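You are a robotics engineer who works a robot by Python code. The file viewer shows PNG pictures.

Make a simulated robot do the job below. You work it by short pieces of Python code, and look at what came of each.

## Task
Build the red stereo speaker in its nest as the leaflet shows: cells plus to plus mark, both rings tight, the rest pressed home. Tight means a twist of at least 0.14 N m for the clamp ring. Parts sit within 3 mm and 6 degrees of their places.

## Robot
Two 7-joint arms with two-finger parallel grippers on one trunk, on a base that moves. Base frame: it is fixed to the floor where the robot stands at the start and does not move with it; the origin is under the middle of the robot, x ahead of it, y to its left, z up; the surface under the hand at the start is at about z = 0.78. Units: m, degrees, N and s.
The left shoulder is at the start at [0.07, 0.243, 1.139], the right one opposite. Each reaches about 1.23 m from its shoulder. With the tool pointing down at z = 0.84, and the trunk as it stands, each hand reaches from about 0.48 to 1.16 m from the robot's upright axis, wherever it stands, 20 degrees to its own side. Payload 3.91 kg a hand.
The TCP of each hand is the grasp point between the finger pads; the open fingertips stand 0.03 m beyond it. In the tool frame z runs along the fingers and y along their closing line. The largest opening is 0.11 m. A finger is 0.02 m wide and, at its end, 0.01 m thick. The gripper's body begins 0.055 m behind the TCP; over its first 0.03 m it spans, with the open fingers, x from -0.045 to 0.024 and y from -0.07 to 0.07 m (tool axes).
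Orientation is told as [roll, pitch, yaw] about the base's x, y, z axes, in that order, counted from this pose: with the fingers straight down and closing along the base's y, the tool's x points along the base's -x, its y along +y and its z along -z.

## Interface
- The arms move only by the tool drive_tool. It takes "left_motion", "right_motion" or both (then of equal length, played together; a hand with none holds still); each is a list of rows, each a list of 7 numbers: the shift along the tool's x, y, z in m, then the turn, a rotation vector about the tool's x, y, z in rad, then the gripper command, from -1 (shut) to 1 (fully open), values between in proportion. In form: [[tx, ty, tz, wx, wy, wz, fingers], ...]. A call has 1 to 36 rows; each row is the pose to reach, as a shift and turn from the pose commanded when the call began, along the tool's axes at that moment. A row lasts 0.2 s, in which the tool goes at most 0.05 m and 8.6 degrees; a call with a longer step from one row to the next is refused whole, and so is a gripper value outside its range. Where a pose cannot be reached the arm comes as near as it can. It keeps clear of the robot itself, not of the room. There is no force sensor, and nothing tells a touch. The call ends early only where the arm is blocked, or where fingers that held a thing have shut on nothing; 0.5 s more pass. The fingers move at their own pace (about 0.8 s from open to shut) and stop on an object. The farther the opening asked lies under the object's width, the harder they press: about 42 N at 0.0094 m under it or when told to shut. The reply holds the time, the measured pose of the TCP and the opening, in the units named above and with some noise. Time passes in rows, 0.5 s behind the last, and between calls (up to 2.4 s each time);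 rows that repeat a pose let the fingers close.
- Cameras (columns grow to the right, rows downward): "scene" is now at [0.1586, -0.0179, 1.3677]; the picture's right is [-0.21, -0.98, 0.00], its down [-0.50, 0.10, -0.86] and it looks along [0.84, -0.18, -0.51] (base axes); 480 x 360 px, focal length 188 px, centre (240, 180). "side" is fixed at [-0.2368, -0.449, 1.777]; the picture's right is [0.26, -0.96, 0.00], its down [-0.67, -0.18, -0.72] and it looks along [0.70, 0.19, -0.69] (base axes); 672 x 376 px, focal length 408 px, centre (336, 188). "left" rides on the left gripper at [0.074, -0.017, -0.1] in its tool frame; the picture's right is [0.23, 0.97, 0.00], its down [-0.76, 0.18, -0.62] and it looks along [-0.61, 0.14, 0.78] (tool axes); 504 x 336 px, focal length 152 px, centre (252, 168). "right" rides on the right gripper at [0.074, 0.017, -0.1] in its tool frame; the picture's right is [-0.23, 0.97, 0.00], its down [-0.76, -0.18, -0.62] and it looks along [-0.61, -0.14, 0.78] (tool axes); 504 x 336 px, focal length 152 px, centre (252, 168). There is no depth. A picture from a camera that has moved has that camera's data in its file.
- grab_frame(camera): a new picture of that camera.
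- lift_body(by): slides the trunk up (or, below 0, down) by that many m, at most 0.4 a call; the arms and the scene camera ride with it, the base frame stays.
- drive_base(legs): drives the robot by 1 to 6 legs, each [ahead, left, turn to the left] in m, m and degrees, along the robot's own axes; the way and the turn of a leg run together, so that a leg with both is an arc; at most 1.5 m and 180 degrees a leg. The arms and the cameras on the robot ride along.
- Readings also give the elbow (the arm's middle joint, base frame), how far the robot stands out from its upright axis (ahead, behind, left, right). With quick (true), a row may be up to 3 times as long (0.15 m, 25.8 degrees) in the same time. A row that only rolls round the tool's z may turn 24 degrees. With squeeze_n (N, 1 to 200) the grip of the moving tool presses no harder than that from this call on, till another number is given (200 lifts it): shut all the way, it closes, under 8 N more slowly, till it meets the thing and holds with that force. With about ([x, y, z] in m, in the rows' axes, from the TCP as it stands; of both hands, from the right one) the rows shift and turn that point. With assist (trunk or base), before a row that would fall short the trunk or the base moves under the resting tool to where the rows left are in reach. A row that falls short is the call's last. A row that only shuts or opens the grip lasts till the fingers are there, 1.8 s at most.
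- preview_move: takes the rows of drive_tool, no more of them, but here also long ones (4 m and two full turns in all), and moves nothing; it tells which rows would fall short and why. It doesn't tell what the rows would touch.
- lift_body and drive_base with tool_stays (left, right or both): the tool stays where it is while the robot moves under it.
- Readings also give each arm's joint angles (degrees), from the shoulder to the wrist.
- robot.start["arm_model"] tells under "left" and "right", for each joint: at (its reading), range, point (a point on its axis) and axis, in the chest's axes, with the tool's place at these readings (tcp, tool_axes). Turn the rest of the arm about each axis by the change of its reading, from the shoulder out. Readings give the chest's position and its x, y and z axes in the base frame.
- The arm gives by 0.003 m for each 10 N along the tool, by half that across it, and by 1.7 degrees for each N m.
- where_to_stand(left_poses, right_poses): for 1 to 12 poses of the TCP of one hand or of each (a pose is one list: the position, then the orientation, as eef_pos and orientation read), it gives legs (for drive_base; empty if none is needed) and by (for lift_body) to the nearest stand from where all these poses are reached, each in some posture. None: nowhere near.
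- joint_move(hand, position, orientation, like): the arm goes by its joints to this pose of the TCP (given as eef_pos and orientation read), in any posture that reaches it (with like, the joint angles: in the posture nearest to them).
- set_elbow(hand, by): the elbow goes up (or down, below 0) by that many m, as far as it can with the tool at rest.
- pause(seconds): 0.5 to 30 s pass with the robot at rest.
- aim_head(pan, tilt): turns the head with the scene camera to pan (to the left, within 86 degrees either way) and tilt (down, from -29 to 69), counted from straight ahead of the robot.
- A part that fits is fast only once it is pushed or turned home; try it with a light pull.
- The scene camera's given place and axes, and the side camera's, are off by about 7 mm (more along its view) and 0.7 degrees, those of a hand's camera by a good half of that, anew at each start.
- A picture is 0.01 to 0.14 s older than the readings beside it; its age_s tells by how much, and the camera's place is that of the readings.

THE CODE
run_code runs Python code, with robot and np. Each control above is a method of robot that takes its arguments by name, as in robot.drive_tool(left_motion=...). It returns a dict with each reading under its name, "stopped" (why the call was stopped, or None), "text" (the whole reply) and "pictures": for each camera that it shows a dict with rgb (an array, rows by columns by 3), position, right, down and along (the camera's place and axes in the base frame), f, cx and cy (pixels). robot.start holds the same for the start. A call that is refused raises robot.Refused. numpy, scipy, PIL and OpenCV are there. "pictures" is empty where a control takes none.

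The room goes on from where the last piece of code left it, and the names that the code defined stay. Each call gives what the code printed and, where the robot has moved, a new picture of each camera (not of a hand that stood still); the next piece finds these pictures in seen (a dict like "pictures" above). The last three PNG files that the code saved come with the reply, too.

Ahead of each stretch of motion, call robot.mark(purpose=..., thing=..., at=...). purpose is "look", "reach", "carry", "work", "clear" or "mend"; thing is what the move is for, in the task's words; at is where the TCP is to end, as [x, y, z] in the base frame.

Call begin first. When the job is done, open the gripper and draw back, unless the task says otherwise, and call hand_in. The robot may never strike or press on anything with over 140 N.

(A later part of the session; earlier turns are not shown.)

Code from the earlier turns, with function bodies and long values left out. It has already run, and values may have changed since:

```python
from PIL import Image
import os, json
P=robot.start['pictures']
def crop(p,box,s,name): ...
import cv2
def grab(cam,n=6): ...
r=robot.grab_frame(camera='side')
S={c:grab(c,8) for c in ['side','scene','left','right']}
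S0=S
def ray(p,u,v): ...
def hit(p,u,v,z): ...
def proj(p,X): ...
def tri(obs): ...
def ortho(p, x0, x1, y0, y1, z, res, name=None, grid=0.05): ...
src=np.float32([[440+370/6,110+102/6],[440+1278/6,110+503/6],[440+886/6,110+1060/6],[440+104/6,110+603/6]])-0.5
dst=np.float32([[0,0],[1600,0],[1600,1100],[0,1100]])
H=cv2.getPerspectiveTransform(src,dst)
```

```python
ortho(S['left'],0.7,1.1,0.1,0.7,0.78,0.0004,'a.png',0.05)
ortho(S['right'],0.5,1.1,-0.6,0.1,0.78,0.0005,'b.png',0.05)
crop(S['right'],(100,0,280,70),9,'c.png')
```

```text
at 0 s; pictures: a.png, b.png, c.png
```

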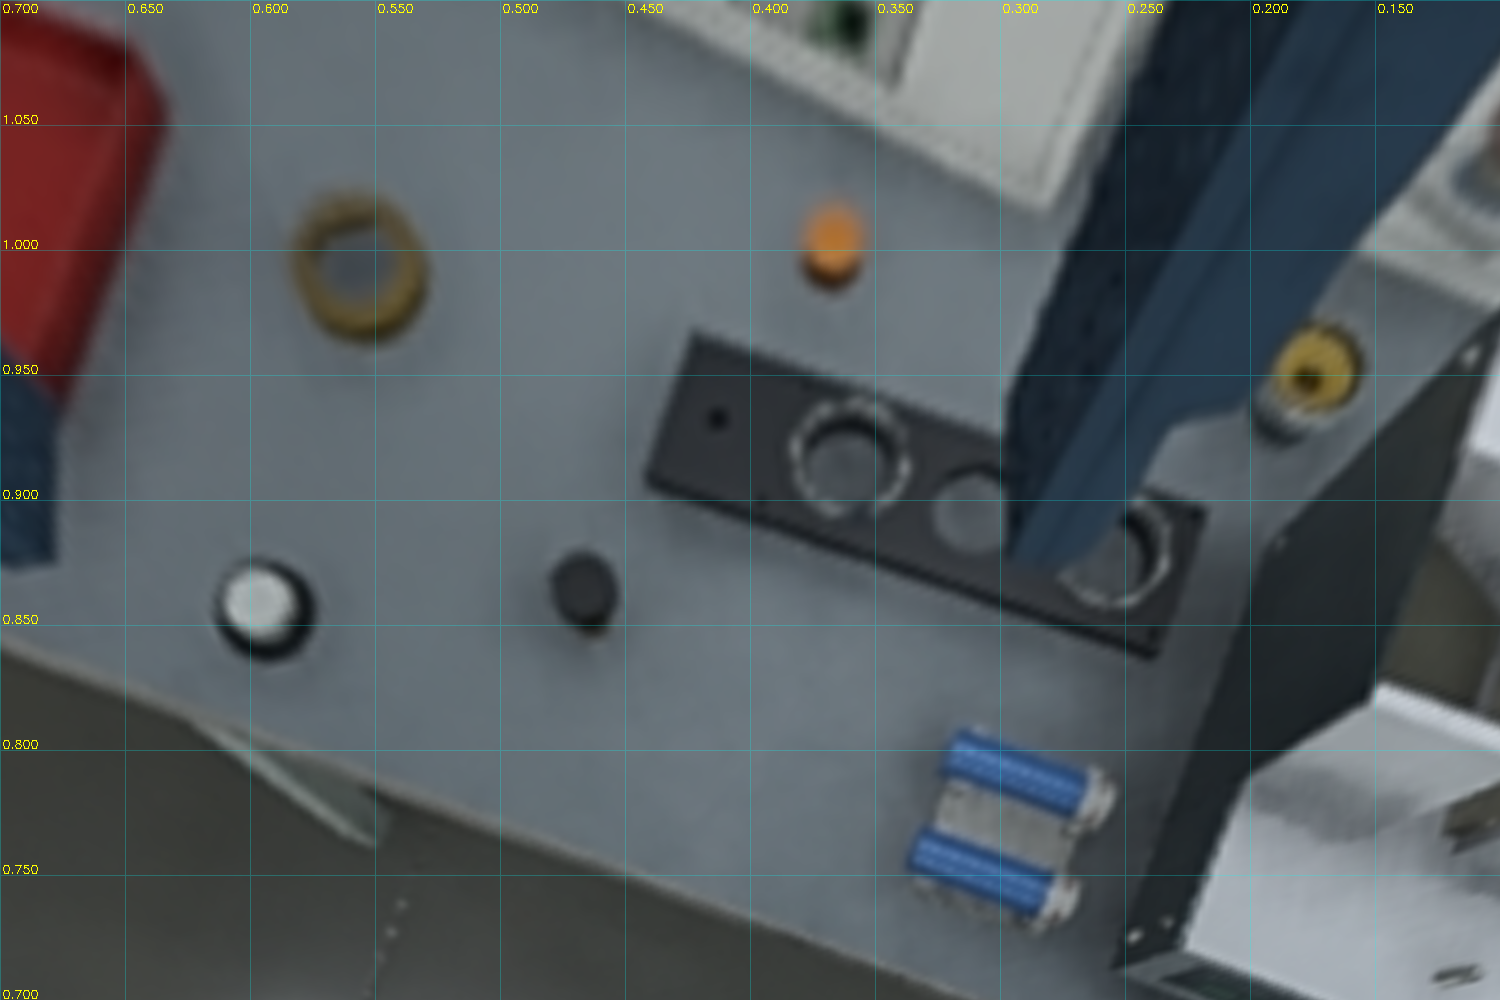

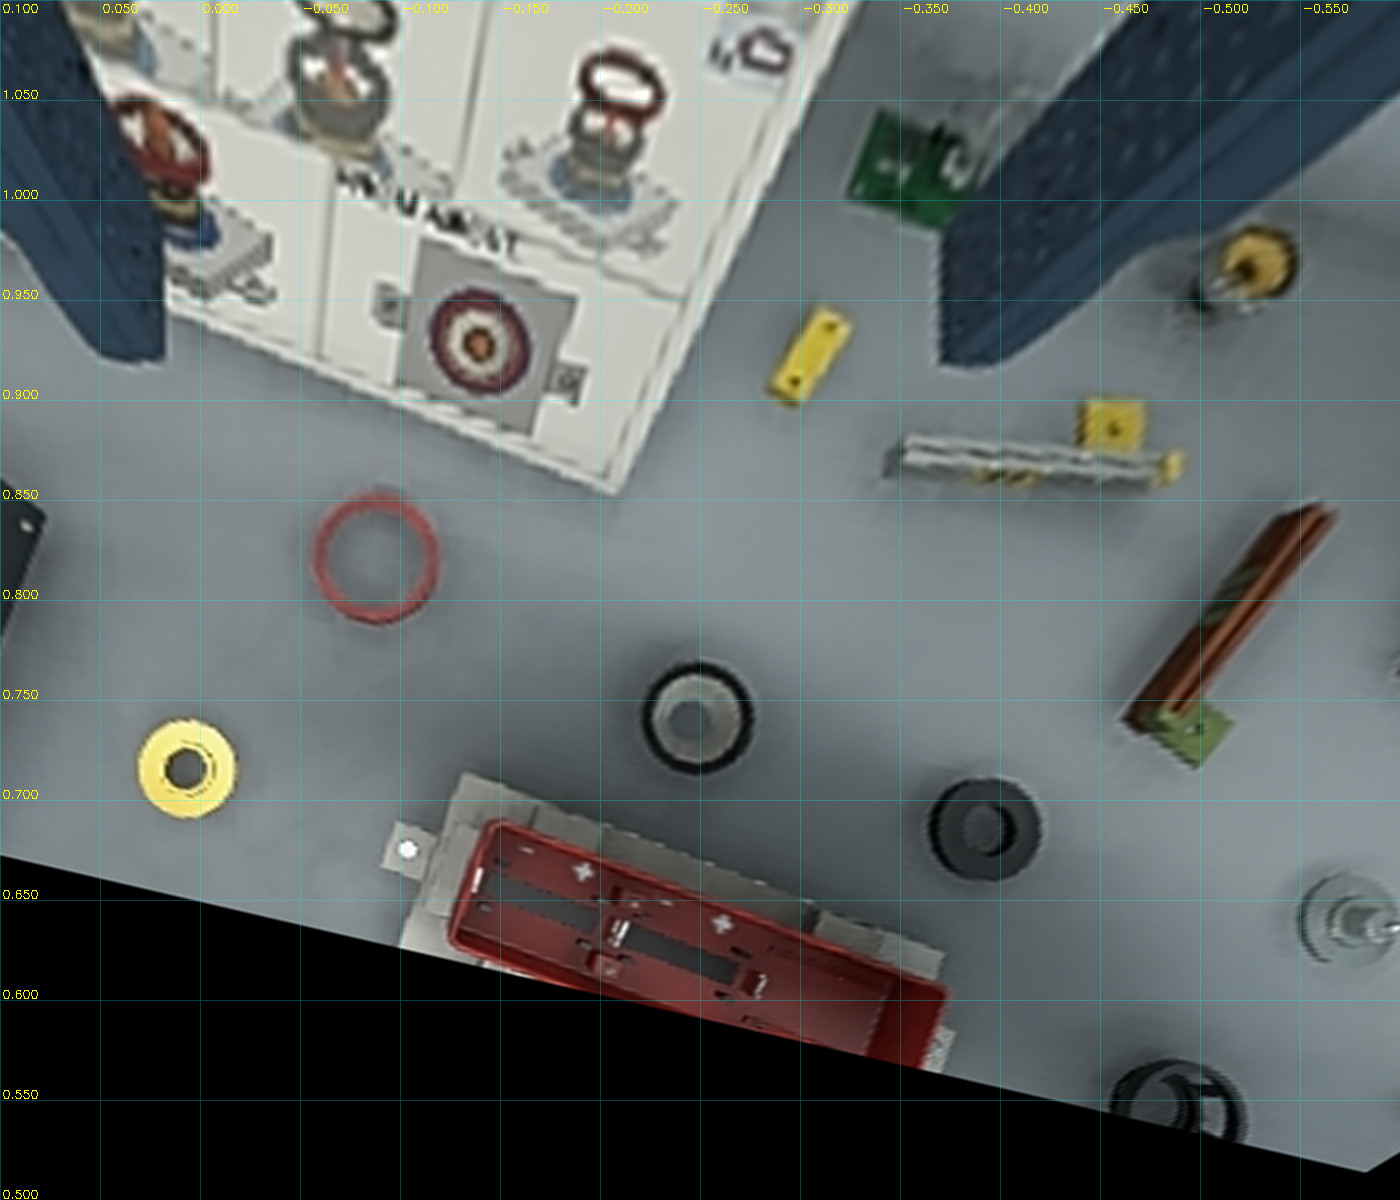

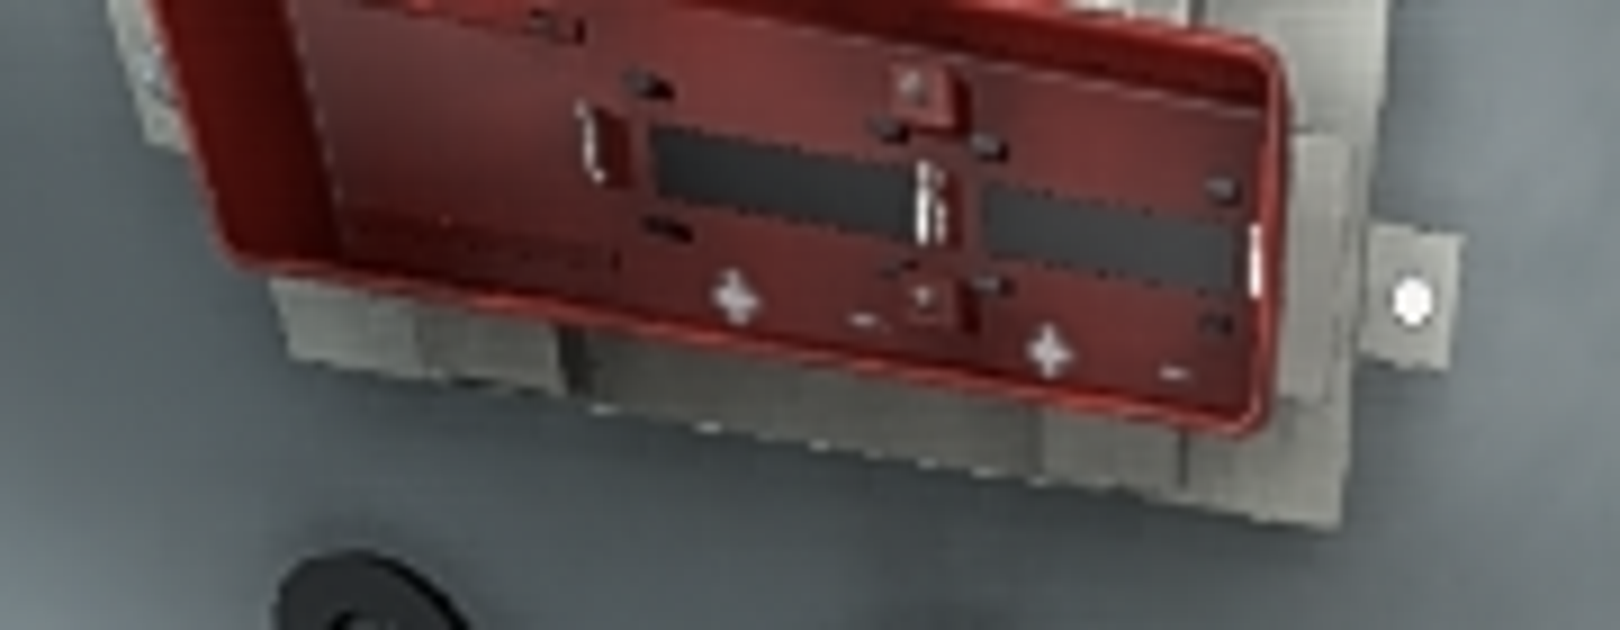

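```python
import time
t=time.time()
for i in range(5):
    p=robot.grab_frame(camera='right')['pictures']['right']; print(p['position'],p['right'],p['along'],p['age_s'])
print(time.time()-t)
Y=-19.5
Lp=[[0.75,0.305,0.82,0,0,Y],[0.65,-0.17,0.83,0,0,Y],[0.6,-0.32,0.87,0,0,Y],[0.9,0.33,0.81,0,0,Y],[0.63,-0.24,0.87,0,0,Y+180],[0.935,0.185,0.83,0,0,Y+90],[0.99,0.555,0.81,0,0,Y],[0.855,0.593,0.81,0,0,Y],[0.995,0.367,0.81,0,0,Y]]
Rp=[[0.92,-0.3,0.81,0,0,Y+90],[0.635,-0.21,0.85,0,0,Y+90],[1.01,-0.35,0.81,0,0,Y],[0.6,-0.31,0.83,0,0,Y],[0.95,-0.5,0.83,0,0,Y],[0.495,-0.8,0.81,0,0,Y],[0.465,-0.62,0.81,0,0,Y]]
print(robot.where_to_stand(left_poses=Lp,right_poses=Rp)['text'])
crop(S['right'],(120,110,400,240),6,'a.png')
crop(S['scene'],(200,70,280,175),10,'b.png')
crop(S['side'],(90,0,370,130),6,'c.png')
```

```text
[ 0.6948 -0.1185  1.2159] [ 0.2262  0.9741 -0.0022] [ 0.6066 -0.1426 -0.7821] 0.038
[ 0.6948 -0.1185  1.2159] [ 0.2262  0.9741 -0.0022] [ 0.6066 -0.1426 -0.7821] 0.038
[ 0.6948 -0.1185  1.2159] [ 0.2262  0.9741 -0.0022] [ 0.6066 -0.1426 -0.7821] 0.038
[ 0.6948 -0.1185  1.2159] [ 0.2262  0.9741 -0.0022] [ 0.6066 -0.1426 -0.7821] 0.038
[ 0.6948 -0.1185  1.2159] [ 0.2262  0.9741 -0.0022] [ 0.6066 -0.1426 -0.7821] 0.038
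1.256129503250122
legs: [[0.15, 0.0, 0.0]]
by: 0.0
at 0 s; pictures: scene, side, a.png, b.png, c.png
```

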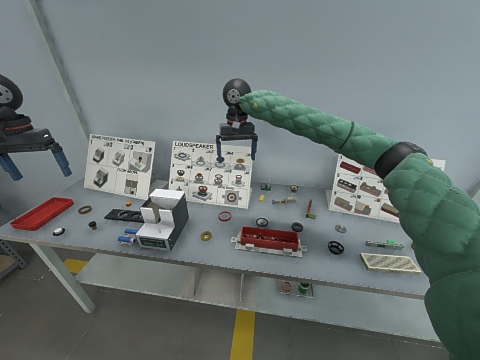

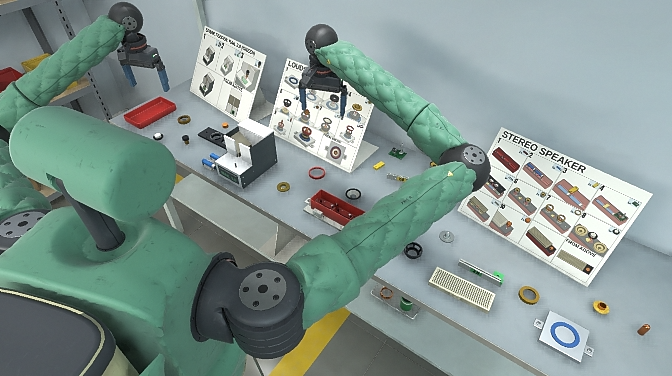

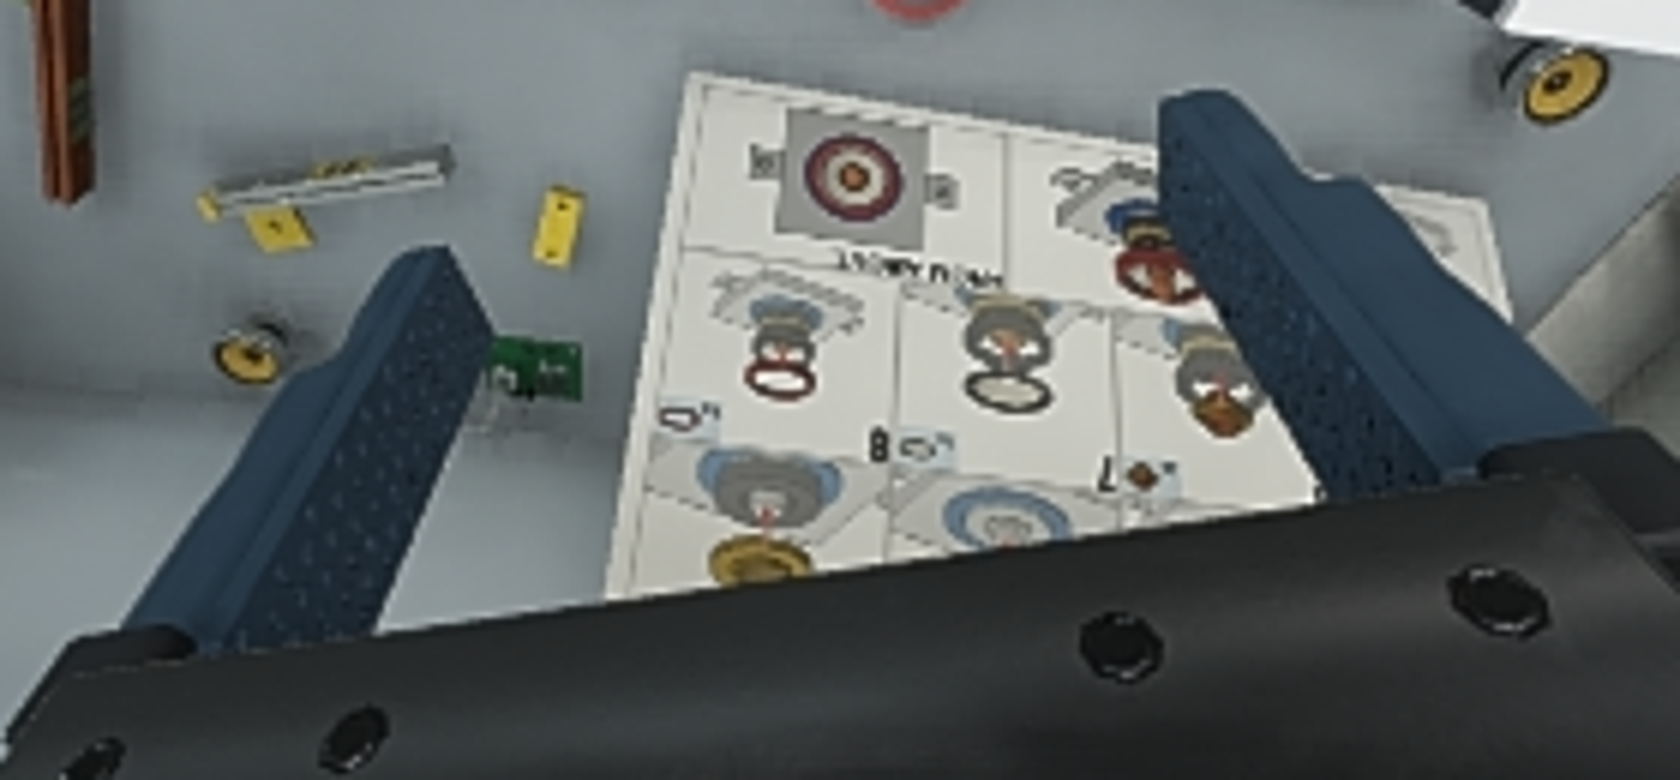

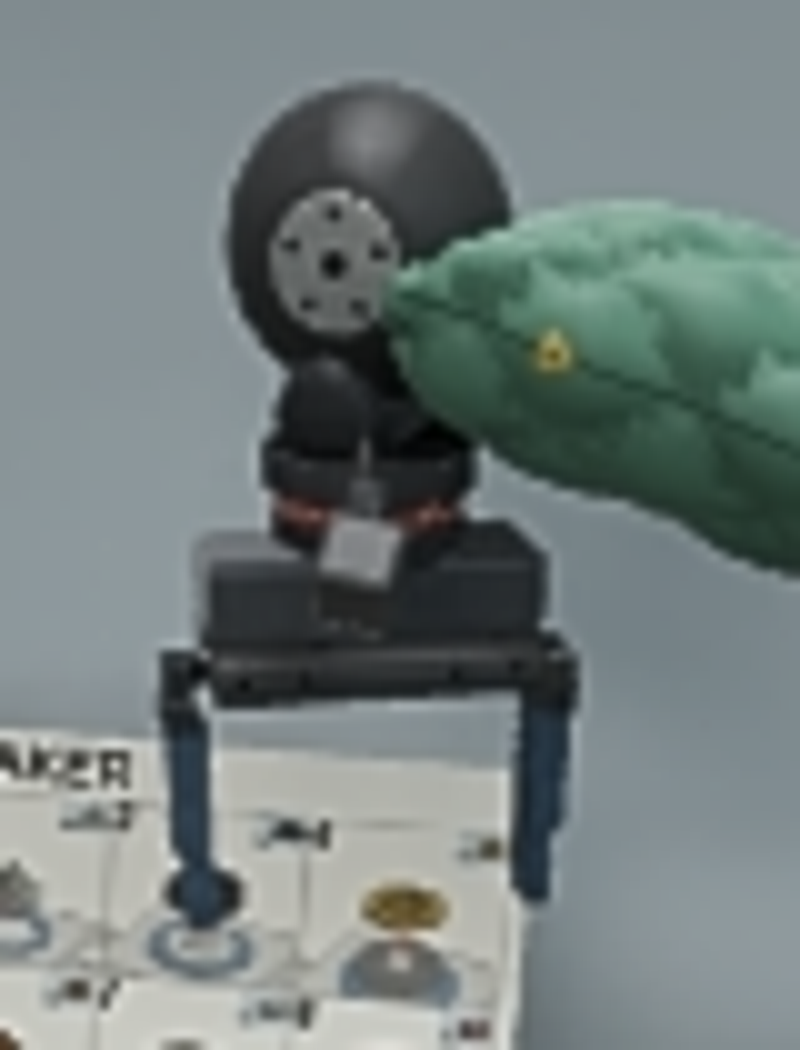

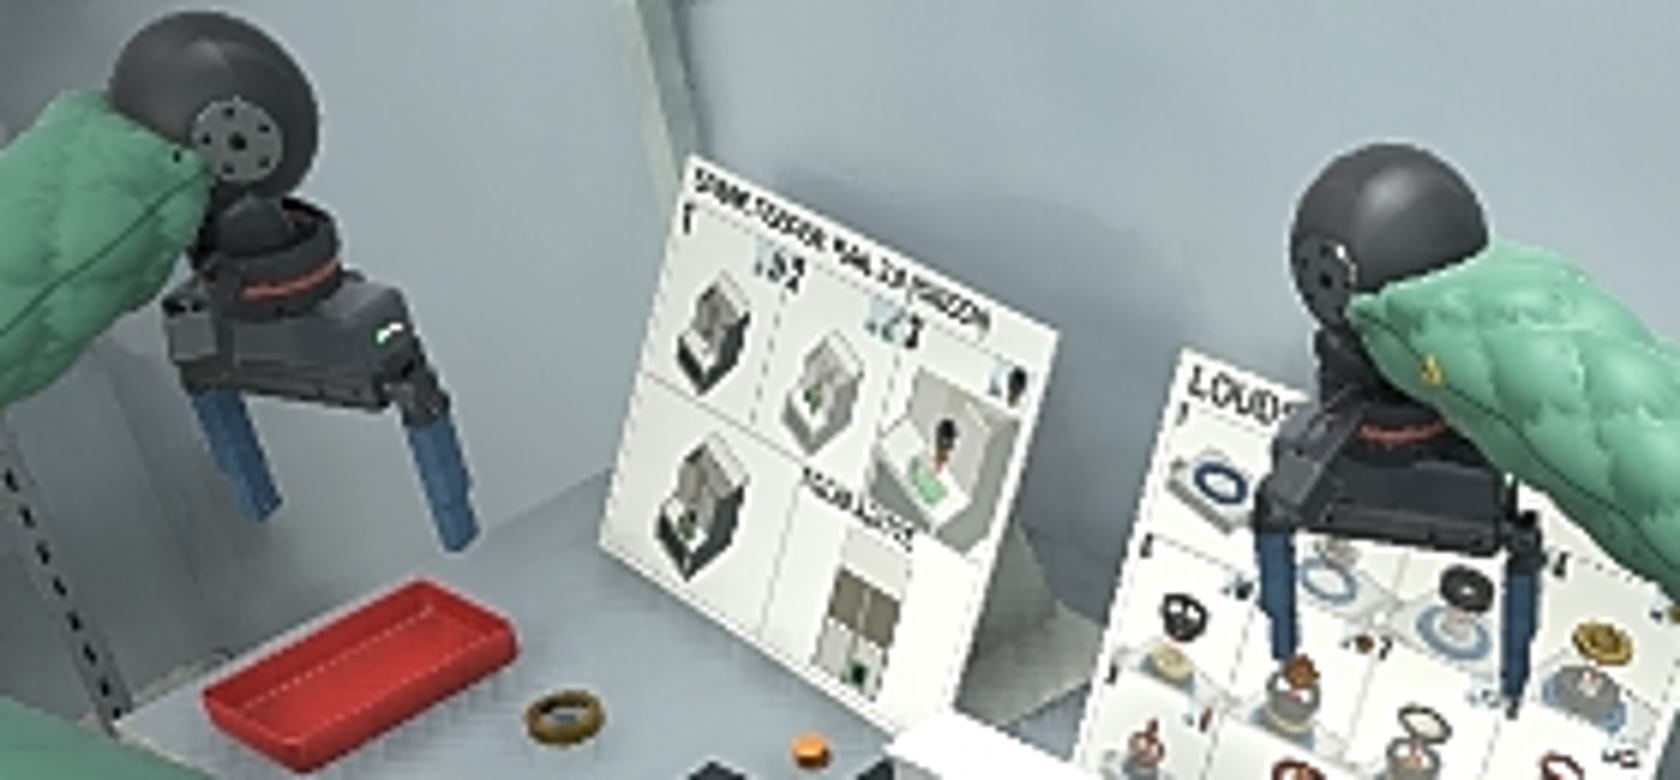

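```python
TH=np.radians(-19.5)
def Rz(a): 
    c,s=np.cos(a),np.sin(a); return np.array([[c,-s,0],[s,c,0],[0,0,1]])
def toB(X): return np.asarray(X,float)@Rz(TH)
def toW(B): return np.asarray(B,float)@Rz(TH).T
np.set_printoptions(precision=4,suppress=True,linewidth=160)
def zoom(p,box,s,name,pts=None,lines=None,step=10,gain=1.0,gamma=1.0):
    rgb=p['rgb'] if isinstance(p,dict) else p
    im=np.array(Image.fromarray(rgb).crop(box).resize((int((box[2]-box[0])*s),int((box[3]-box[1])*s)),Image.BICUBIC))
    im=np.clip(255*(im/255.*gain)**gamma,0,255).astype(np.uint8)
    for g in range(int(np.ceil(box[0]/step))*step,box[2],step):
        c=int((g-box[0])*s); cv2.line(im,(c,0),(c,8),(255,255,0),1); cv2.putText(im,str(g),(c+2,20),0,0.4,(255,255,0),1)
    for g in range(int(np.ceil(box[1]/step))*step,box[3],step):
        c=int((g-box[1])*s); cv2.line(im,(0,c),(8,c),(255,255,0),1); cv2.putText(im,str(g),(10,c+4),0,0.4,(255,255,0),1)
    if pts is not None:
        for q in np.reshape(pts,(-1,2)):
            cv2.drawMarker(im,(int((q[0]-box[0])*s),int((q[1]-box[1])*s)),(0,255,0),cv2.MARKER_CROSS,10,1)
    if lines is not None:
        cols=[(0,255,0),(0,255,255),(255,0,255),(255,255,0)]
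        for i,L in enumerate(lines):
            q=((np.asarray(L)-box[:2])*s*16).astype(np.int32); cv2.polylines(im,[q],False,cols[0],1,cv2.LINE_AA,4)
    if name: Image.fromarray(im).save(name)
    return im
zoom(S['left'],(0,0,240,170),7,'a.png')
zoom(S['right'],(290,0,504,170),7,'b.png')
zoom(S['scene'],(70,120,270,260),8,'c.png');
```

```text
at 0 s; pictures: a.png, b.png, c.png
```

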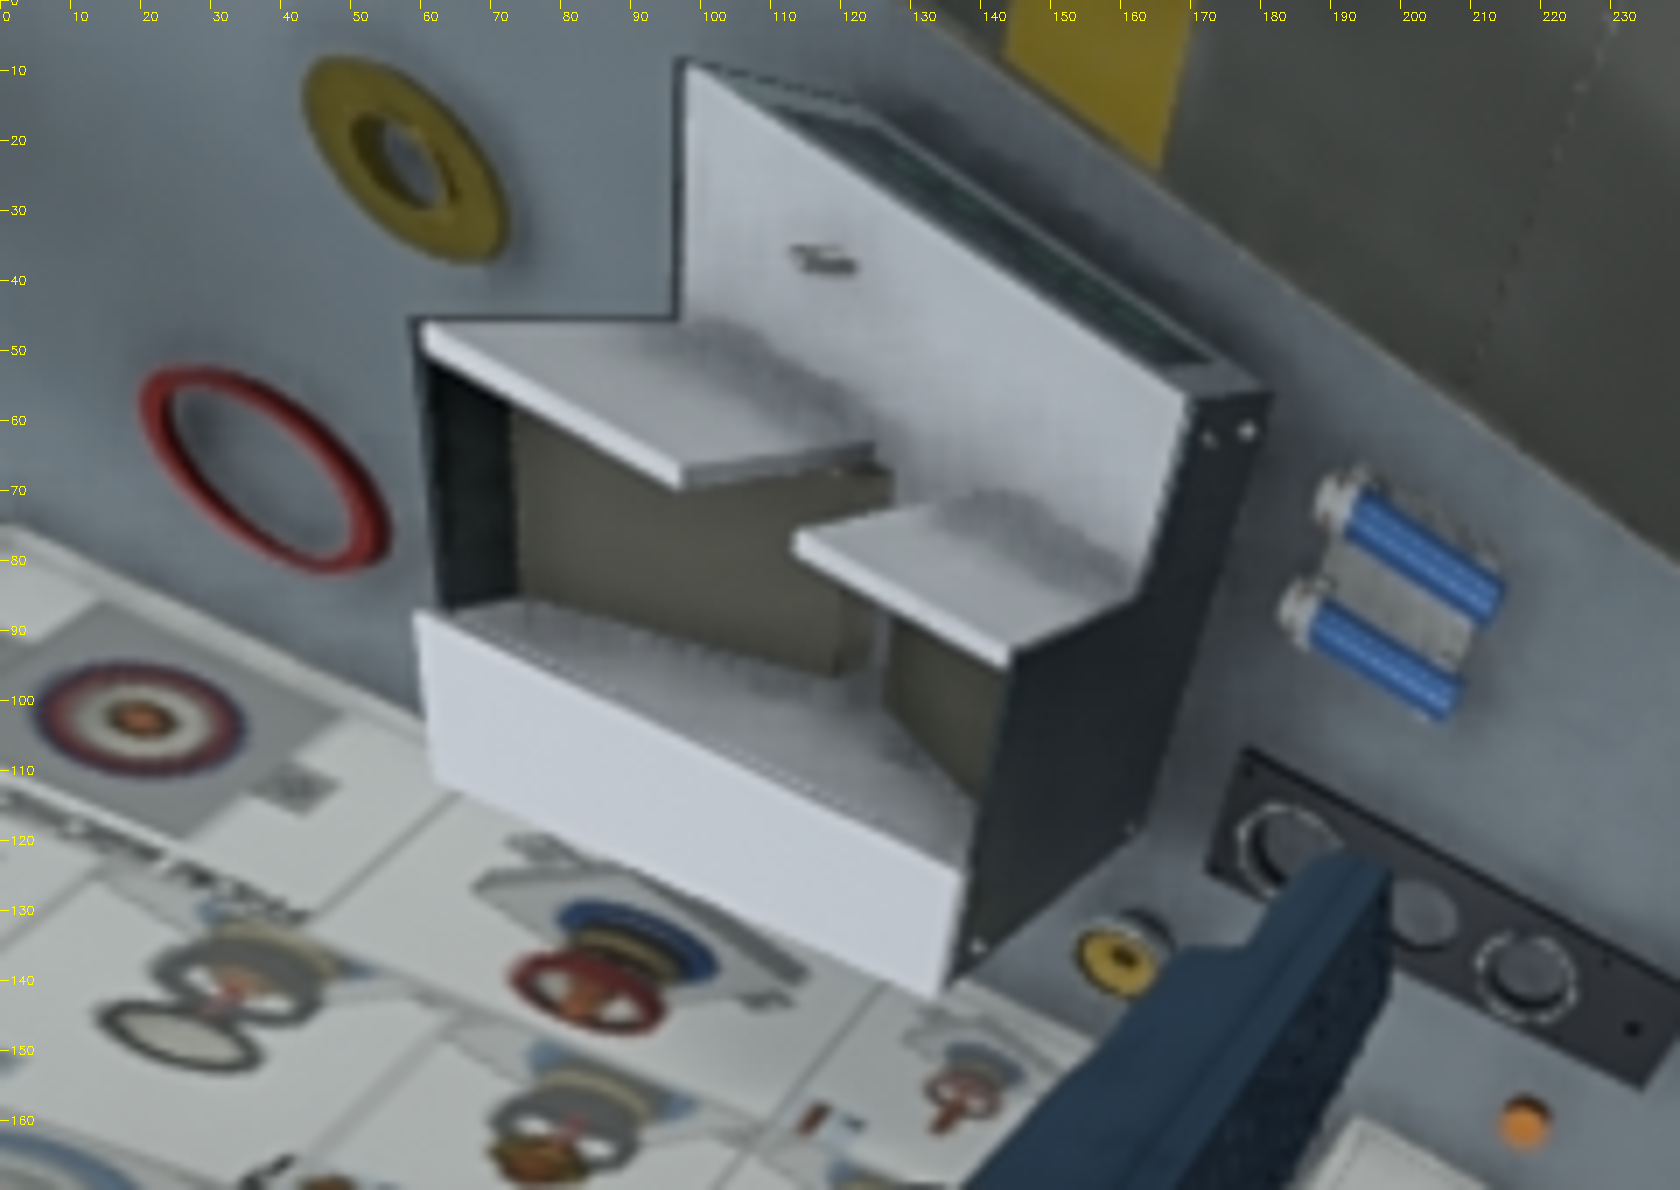

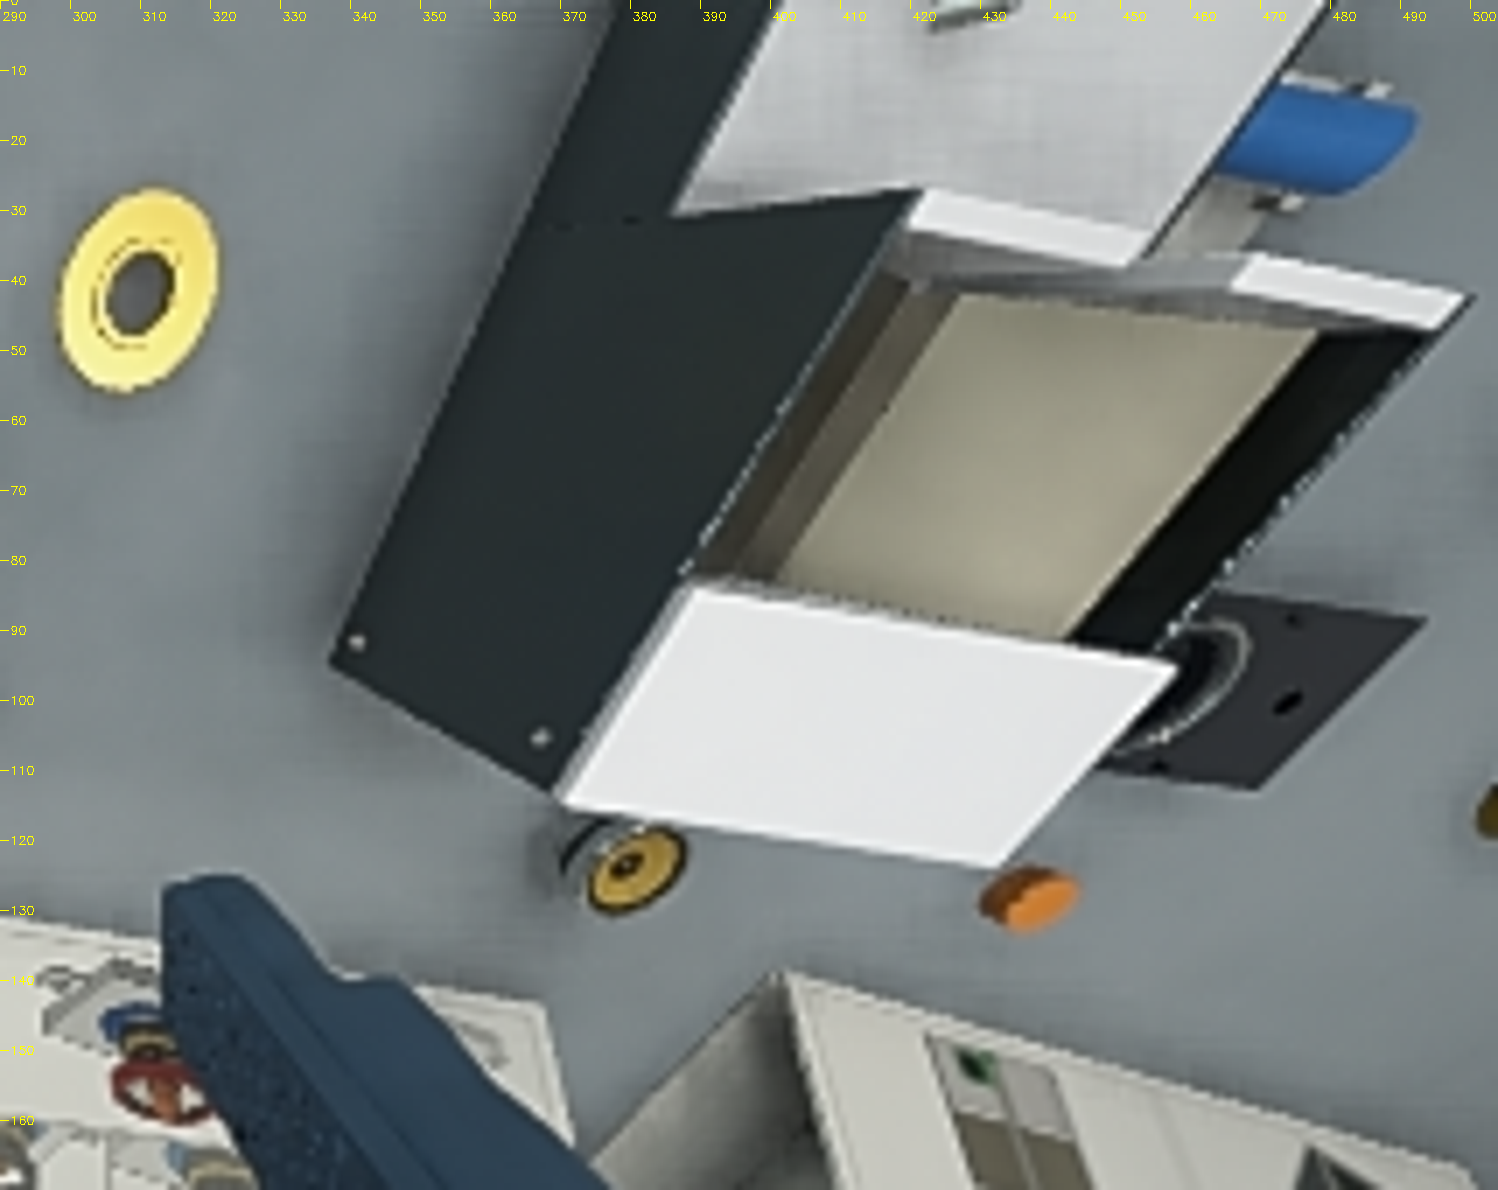

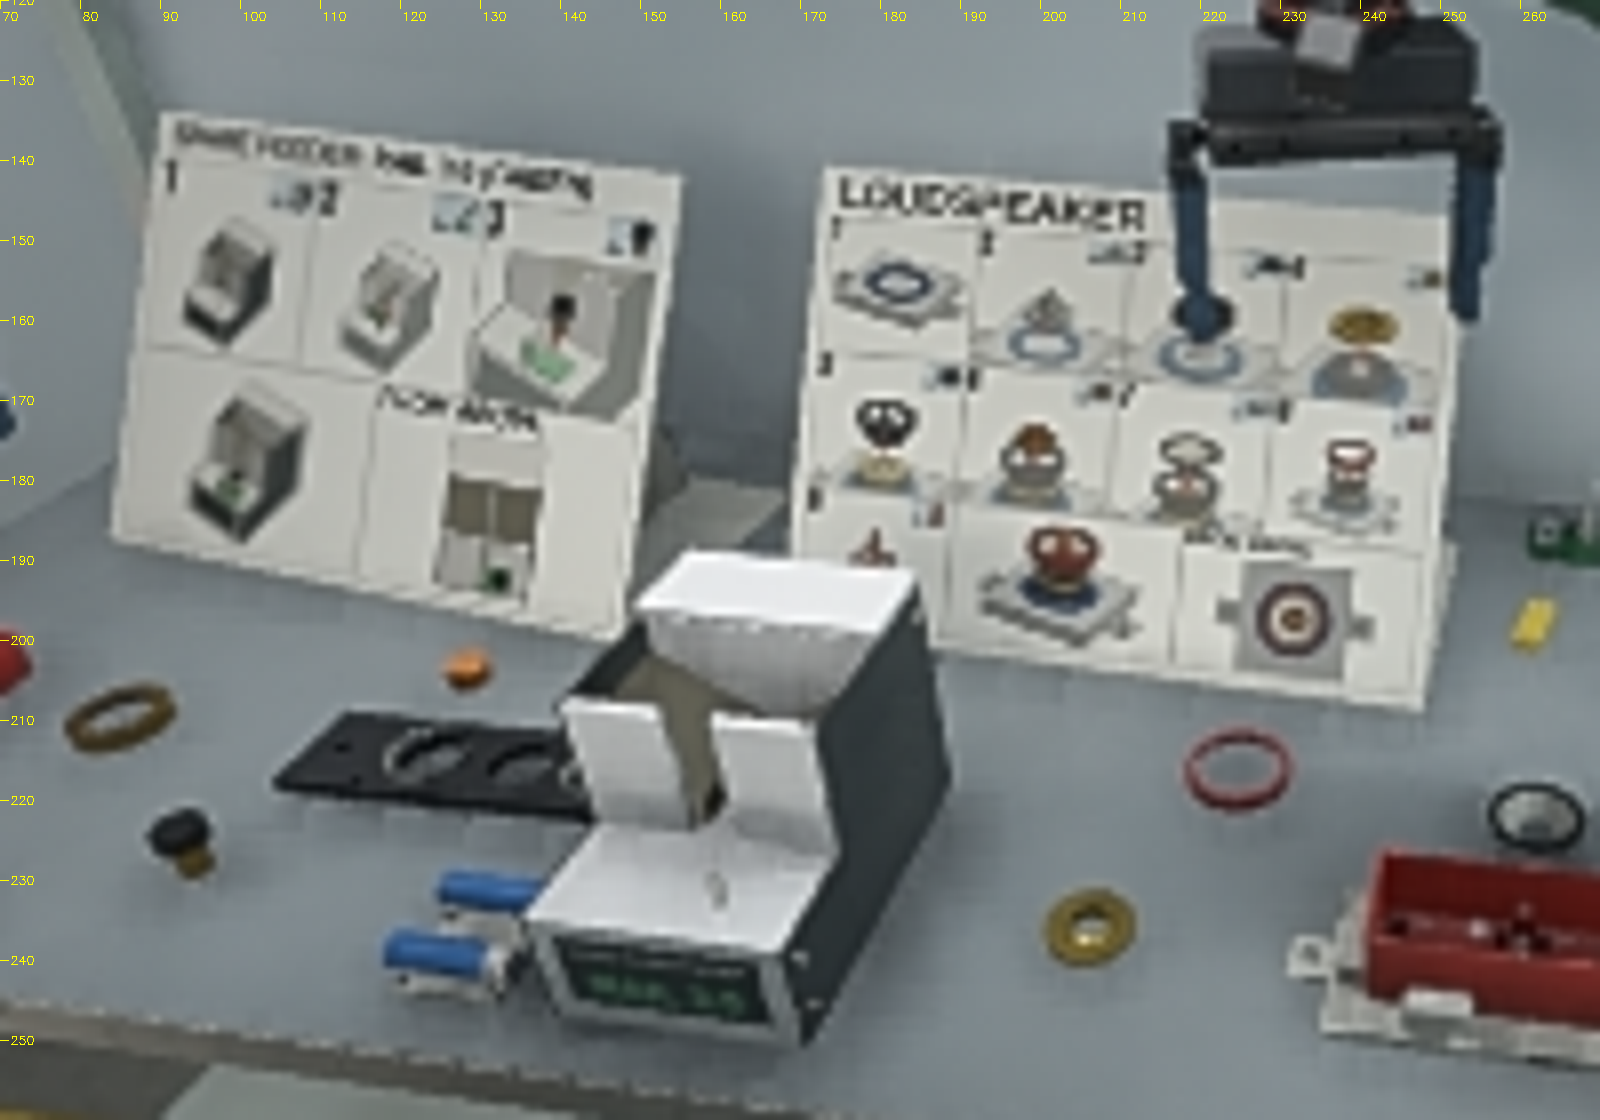

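```python
L=lambda x,y:(S['left'],x/7,y/7)
R_=lambda x,y:(S['right'],290+x/7,y/7)
C=lambda x,y:(S['scene'],70+x/8,120+y/8)
D=lambda x,y:(S['side'],110+x/7,70+y/7)
D2=lambda x,y:(S['side'],90+x/6,y/6)
D3=lambda x,y:(S['side'],280+x/4,130+y/4)
C2=lambda x,y:(S['scene'],160+x/5,120+y/5)
R2=lambda x,y:(S['right'],x/4.5,y/4.5)
pts={
'feed top back right':[L(435,778),R_(562,803),C(914,568),D(1143,425)],
'feed top back left':[L(935,998),R_(998,868),C(686,551),D(955,335)],
'feed lid front left':[L(963,876),R_(1180,664),C(636,607),D(892,385)],
'feed lid front right':[L(414,610),R_(695,587),C(872,628)],
'feed wall front left':[L(1012,654),R_(1470,294),C(560,709),D(797,460)],
'feed wall front right':[L(422,322),R_(925,188),C(805,729)],
'feed deck front left':[L(1187,397),C(526,914),D(735,637)],
'feed deck front right':[L(686,63),C(778,950),D(912,735)],
'feed foot front right':[C(805,1046),D(935,828)],
'feed foot back right':[R_(329,660),C(953,778),D(1172,645)],
'washer':[L(403,160),R_(138,291),C(1091,925),D(1214,815)],
'driver L top':[L(1118,962),R_(637,868)],
'knob top':[L(1526,1128),R_(1038,902),C(466,662),D(805,381)],
'baffle hole':[L(1633,1028),R_(1287,702),C(344,747),D(678,435)],
'baffle back left':[L(1645,1089),R_(1258,789),C(347,713),D(690,399)],
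'baffle front left':[(S['left'],130+792/7,50+650/7),R_(1428,620),C(273,781),D(614,452)],
'leaf1 bot right':[L(1360,1116),R_(782,971)],
'leaf1 top right':[C(683,175),D2(1060,332)],
'leaf1 top left':[C(162,114),D2(692,154)],
'leaf1 bot left':[C(110,540),D2(598,545)],
'leaf2 top left':[C(824,166),D2(1184,348)],
'leaf2 bot right':[C(1423,709),D3(283,170),R2(1057,549)],
'housing back left':[C2(413,534),D3(167,240),R2(1078,212)],
'housing front left':[C2(404,565),D3(122,274),R2(1092,24)],
'clip':[C2(510,389),D3(396,141),R2(958,666)],
'driver R top':[C2(671,336),R2(725,765)],
'cell front left end':[L(1492,605),C(388,945),D(648,632)],
}
for k,o in pts.items():
    X,e=tri(o); print(f'{k:24s}',X,toB(X),e)
print('leaf2 bot left',toB(hit(*R_(543,1003),0.78)))
print('feed foot left front/back',toB(hit(*L(1272,394),0.78)),toB(hit(*L(1143,835),0.78)))
for n,(x,y) in dict(ringL=(0.99,0.555),dome=(0.855,0.593),ringR=(0.495,-0.8),grille=(0.465,-0.62),board=(1.01,-0.35),baffle=(0.9,0.33),edge1=(0.845,0.7),edge2=(0.7,0.31)).items(): print(n,toB([x,y,0.78]))
```

```text
feed top back right      [0.8397 0.0741 0.9284] [0.7668 0.3501 0.9284] [array([-0.,  1.]), array([-0.5, -1.4]), array([-0.5, -0.4]), array([0.4, 0.3])]
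feed top back left       [0.8837 0.1943 0.9296] [0.7681 0.4781 0.9296] [array([-0. ,  1.3]), array([-0.5, -2.3]), array([-0.9, -0.9]), array([0.9, 0.9])]
feed lid front left      [0.8366 0.211  0.9283] [0.7182 0.4782 0.9283] [array([-0.5,  0.7]), array([-2.8, -1.2]), array([-1. , -0.9]), array([0.2, 0.6])]
feed lid front right     [0.7916 0.0917 0.9276] [0.7156 0.3507 0.9276] [array([0.4, 0.7]), array([-1.3, -1.3]), array([-0.4, -0.4])]
feed wall front left     [0.7703 0.2336 0.9221] [0.6481 0.4774 0.9221] [array([-0.7,  0.6]), array([-4.5, -0.5]), array([-1.2, -1.4]), array([-0.1,  1. ])]
feed wall front right    [0.7262 0.1184 0.9216] [0.645  0.354  0.9216] [array([0.1, 0.6]), array([-1.8, -0.8]), array([-0.5, -0.3])]
feed deck front left     [0.7124 0.253  0.8485] [0.5871 0.4763 0.8485] [array([-1.1,  0.8]), array([-1. , -0.5]), array([0.2, 1.2])]
feed deck front right    [0.6693 0.1374 0.8471] [0.585  0.3529 0.8471] [array([-0.9,  0.6]), array([-0.5, -0.8]), array([-0.1,  1.2])]
feed foot front right    [0.6639 0.1333 0.7911] [0.5813 0.3473 0.7911] [array([ 0.1, -1.2]), array([-0.4,  1.1])]
feed foot back right     [0.838  0.0733 0.7856] [0.7655 0.3488 0.7856] [array([-0.5, -0.3]), array([-0.5, -0.3]), array([0.3, 0.3])]
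washer                   [0.7133 0.0033 0.7871] [0.6713 0.2412 0.7871] [array([-0.4,  0.6]), array([-0.5, -0.4]), array([-0.6, -0.8]), array([-0. ,  1.2])]
driver L top             [0.9346 0.1891 0.8103] [0.8179 0.4902 0.8103] [array([-0.1,  1. ]), array([-0.1, -1. ])]
knob top                 [0.9982 0.3682 0.7932] [0.818  0.6803 0.7932] [array([-0.3,  1. ]), array([-0.5, -1.1]), array([-0.4, -0.3]), array([0.1, 0.5])]
baffle hole              [0.926  0.4127 0.7958] [0.7351 0.6981 0.7958] [array([-0.2,  1. ]), array([-1. , -1.5]), array([-0.5, -0.6]), array([0. , 0.5])]
baffle back left         [0.9609 0.4235 0.7946] [0.7644 0.72   0.7946] [array([-0.3,  1.2]), array([-1.1, -1.7]), array([-0.6, -0.7]), array([0.1, 0.6])]
baffle front left        [0.9041 0.4419 0.7952] [0.7047 0.7183 0.7952] [array([-0.1,  1. ]), array([-1.7, -1.9]), array([-0.5, -0.7]), array([0. , 0.2])]
leaf1 bot right          [1.0156 0.2842 0.7854] [0.8625 0.6069 0.7854] [array([-0.1,  0.9]), array([-0.2, -1.1])]
leaf1 top right          [1.1574 0.2144 1.0415] [1.0194 0.5885 1.0415] [array([-0.5, -0.5]), array([0.6, 0.7])]
leaf1 top left           [1.3644 0.596  1.0394] [1.0872 1.0172 1.0394] [array([-0.1, -0. ]), array([0.1, 0.1])]
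leaf1 bot left           [1.2356 0.6743 0.7707] [0.9396 1.048  0.7707] [array([-0.2, -0.1]), array([0.2, 0.2])]
leaf2 top left           [1.1548 0.1271 1.0426] [1.0461 0.5053 1.0426] [array([-0.5, -0.5]), array([0.5, 0.8])]
leaf2 bot right          [ 0.8512 -0.2065  0.7825] [0.8713 0.0895 0.7825] [array([-0.1, -1.1]), array([-0. ,  1.4]), array([ 0.3, -0.2])]
housing back left        [ 0.6899 -0.1439  0.8294] [0.6984 0.0947 0.8294] [array([ 0., -1.]), array([-0.5,  1.1]), array([-0.1,  0.3])]
housing front left       [ 0.6376 -0.124   0.844 ] [0.6424 0.0959 0.844 ] [array([-0.3,  0.8]), array([ 0.1, -0.8]), array([-1. ,  0.3])]
clip                     [ 0.9161 -0.2996  0.7868] [0.9636 0.0233 0.7868] [array([ 0. , -0.9]), array([0.3, 1. ]), array([ 0.6, -0.6])]
driver R top             [ 0.9485 -0.4987  0.8045] [ 1.0606 -0.1535  0.8045] [array([ 0.7, -0.6]), array([ 1.3, -1. ])]
cell front left end      [0.7559 0.3364 0.8007] [0.6002 0.5694 0.8007] [array([-0. , -0.1]), array([-0.6, -0.6]), array([0.4, 0.7])]
leaf2 bot left [0.8955 0.5185 0.78  ]
feed foot left front/back [0.5867 0.4783 0.78  ] [0.7696 0.4769 0.78  ]
ringL [0.748  0.8536 0.78  ]
dome [0.608  0.8444 0.78  ]
ringR [ 0.7337 -0.5889  0.78  ]
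grille [ 0.6453 -0.4292  0.78  ]
board [1.0689 0.0072 0.78  ]
baffle [0.7382 0.6115 0.78  ]
edge1 [0.5629 0.9419 0.78  ]
edge2 [0.5564 0.5259 0.78  ]
at 0 s; pictures: none, as the robot has not moved
```

```python
from scipy.spatial.transform import Rotation as Rot
R0=np.diag([-1.,1,-1])
def Rw(o): return Rot.from_euler('xyz',o,degrees=True).as_matrix()@R0
def eul(R): return Rot.from_matrix(R@R0.T).as_euler('xyz',degrees=True)
def Rb(psi,tilt=0,roll=0):  # bench yaw psi, then tilt about tool y, roll about tool x
    return Rz(TH+np.radians(psi))@R0@Rot.from_euler('y',tilt,degrees=True).as_matrix()@Rot.from_euler('x',roll,degrees=True).as_matrix()
for q in Lp: print('L',q,robot.where_to_stand(left_poses=[q])['text'].replace('\n',' '))
for q in Rp: print('R',q,robot.where_to_stand(right_poses=[q])['text'].replace('\n',' '))
st=robot.start
CMD={h:[np.array(st[h+'_eef_pos']),Rw(st[h+'_orientation'])] for h in ['left','right']}
def row(h,p,R,g):
    p0,Rc=CMD[h]
    return list(Rc.T@(p-p0))+list(Rot.from_matrix(Rc.T@R).as_rotvec())+[g]
def prev(h,wps):
    rows=[row(h,toW(w[:3]),Rb(*w[3:]),0) for w in wps]
    return robot.preview_move(**{h+'_motion':rows})
r=prev('left',[(0.6,0.54,0.95,-90),(0.6,0.54,0.82,-90),(0.6,0.54,0.98,-90),(0.67,0.06,0.98,-90),(0.67,0.06,0.83,-90),(0.67,-0.1,0.87,-90),(0.735,0.61,0.98,0),(0.735,0.61,0.82,90)])
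print(r)
```

```text
L [0.75, 0.305, 0.82, 0, 0, -19.5] legs: [] by: 0.0
L [0.65, -0.17, 0.83, 0, 0, -19.5] legs: [] by: 0.0
L [0.6, -0.32, 0.87, 0, 0, -19.5] legs: [] by: 0.0
L [0.9, 0.33, 0.81, 0, 0, -19.5] legs: [] by: -0.1
L [0.63, -0.24, 0.87, 0, 0, 160.5] legs: [] by: 0.0
L [0.935, 0.185, 0.83, 0, 0, 70.5] legs: [[0.075, 0.0, 0.0]] by: 0.0
L [0.99, 0.555, 0.81, 0, 0, -19.5] legs: [[0.15, 0.075, 0.0]] by: 0.0
L [0.855, 0.593, 0.81, 0, 0, -19.5] legs: [[0.075, 0.0, 0.0]] by: 0.0
L [0.995, 0.367, 0.81, 0, 0, -19.5] legs: [[0.15, 0.0, 0.0]] by: 0.0
R [0.92, -0.3, 0.81, 0, 0, 70.5] legs: [[0.075, 0.0, 0.0]] by: 0.0
R [0.635, -0.21, 0.85, 0, 0, 70.5] legs: [] by: 0.0
R [1.01, -0.35, 0.81, 0, 0, -19.5] legs: [[0.15, 0.0, 0.0]] by: 0.0
R [0.6, -0.31, 0.83, 0, 0, -19.5] legs: [] by: 0.0
R [0.95, -0.5, 0.83, 0, 0, -19.5] legs: [[0.075, -0.075, 0.0]] by: 0.0
R [0.495, -0.8, 0.81, 0, 0, -19.5] legs: [] by: 0.0
R [0.465, -0.62, 0.81, 0, 0, -19.5] legs: [] by: 0.0
{'stopped': None, 'text': 'left hand would fall short: row 7, 8 (row 7: the arm would meet the other arm; short by 0.445 m and 56.0 degrees; another posture of the arm reaches the last pose; with assist the robot looks for a place from which the rows are in reach)', 'left hand would fall short': 'row 7, 8 (row 7: the arm would meet the other arm; short by 0.445 m and 56.0 degrees; another posture of the arm reaches the last pose; with assist the robot looks for a place from which the rows are in reach)', 'pictures': {}}
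at 0 s; pictures: scene, side
```

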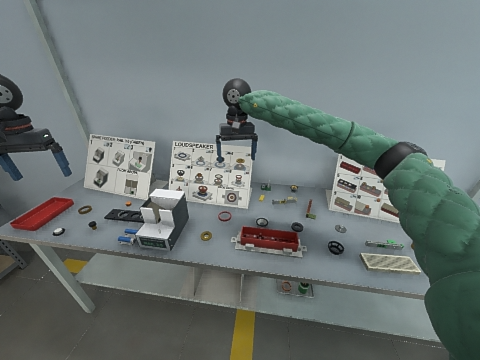

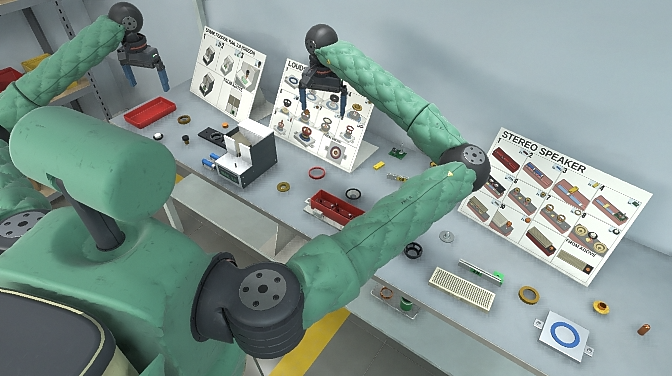

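```python
LOG=[]; PICS={'left':[S0['left']],'right':[S0['right']]}
def show(r,hs=('left','right')):
    print('t',r['time_s'],'stopped:',r['stopped'])
    for h in hs:
        p=np.array(r[h+'_eef_pos']);R=Rw(r[h+'_orientation'])
        e=toB(p-CMD[h][0])*1000; er=np.degrees(toB(Rot.from_matrix(R@CMD[h][1].T).as_rotvec()))
        print(' ',h,'B',toB(p),'ori',r[h+'_orientation'],'w',r[h+'_width'],'err mm',e.round(1),'deg',er.round(2),'q',r[h+'_joint angles'],'elb',toB(r[h+'_elbow']).round(3))
robot.mark(purpose='reach',thing='cell',at=list(toW([0.60,0.54,0.825])))
r=robot.drive_base(legs=[[0.11,0.075,-5]]); LOG.append(r); LAST=r
print(r['text'])
for h in CMD: CMD[h]=[np.array(r[h+'_eef_pos']),Rw(r[h+'_orientation'])]
show(r)
def snap(h):
    p=dict(robot.grab_frame(camera=h)['pictures'][h])
    if h in PICS:
        p['tcp']=np.array(LAST[h+'_eef_pos']);p['R']=Rw(LAST[h+'_orientation']);p['w']=LAST[h+'_width'];p['cmd']=[x.copy() for x in CMD[h]];p['hand']=h
        PICS[h].append(p); print(h,'pic',len(PICS[h])-1)
    return p
for h in PICS:
    p=PICS[h][0];p['tcp']=np.array(st[h+'_eef_pos']);p['R']=Rw(st[h+'_orientation']);p['w']=st[h+'_width'];p['hand']=h
    snap(h)
    for p in PICS[h]: print(p['R'].T@(p['position']-p['tcp']),p['R'].T@p['right'],p['R'].T@p['down'],p['R'].T@p['along'])
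```

```text
time_s: 1.9
left_eef_pos: [0.8757, 0.4363, 1.1324]
left_orientation: [0.0, 0.0, -5.1]
left_width: 0.1099
left_joint angles: [80.4, 61.1, -56.2, 104.0, 91.2, -115.4, 41.6]
left_elbow: [0.5304, 0.7366, 1.1126]
right_eef_pos: [0.8625, -0.1324, 1.1165]
right_orientation: [-0.1, 0.0, -5.1]
right_width: 0.1099
right_joint angles: [91.1, 38.3, -72.5, 101.8, -85.7, 107.4, -115.7]
right_elbow: [0.5774, -0.5203, 1.1585]
trunk travel left (down, up): [-0.584, 0.356]
robot x, y, heading: [0.1099, 0.0708, -5.1]
stands out: [0.826, 0.27, 0.798, 0.64]
chest position: [0.1214, 0.0722, 1.1388]
chest axes: [[0.996, -0.0885, -0.0088], [0.0884, 0.9961, -0.001], [0.0088, 0.0003, 1.0]]
head pan, tilt: [-12.0, 30.4]
t 1.9 stopped: None
  left B [0.6798 0.7036 1.1324] ori [0.0, 0.0, -5.1] w 0.1099 err mm [0. 0. 0.] deg [0. 0. 0.] q [80.4, 61.1, -56.2, 104.0, 91.2, -115.4, 41.6] elb [0.254 0.871 1.113]
  right B [0.8572 0.1631 1.1165] ori [-0.1, 0.0, -5.1] w 0.1099 err mm [0. 0. 0.] deg [0. 0. 0.] q [91.1, 38.3, -72.5, 101.8, -85.7, 107.4, -115.7] elb [ 0.718 -0.298  1.158]
left pic 1
[ 0.0741 -0.018  -0.0999] [0.2266 0.974  0.0014] [-0.7595  0.1775 -0.6259] [-0.6098  0.1408  0.7799]
[ 0.0724 -0.0188 -0.1004] [0.228  0.9736 0.0002] [-0.7607  0.1782 -0.6242] [-0.6078  0.1422  0.7813]
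right pic 1
[ 0.0732  0.0162 -0.101 ] [-0.2262  0.9741  0.0001] [-0.7609 -0.1766 -0.6242] [-0.608  -0.1412  0.7813]
[ 0.0732  0.016  -0.1005] [-0.2264  0.974  -0.0013] [-0.762  -0.178  -0.6226] [-0.6066 -0.1399  0.7826]
at 2 s; pictures: scene, right, left, side
```

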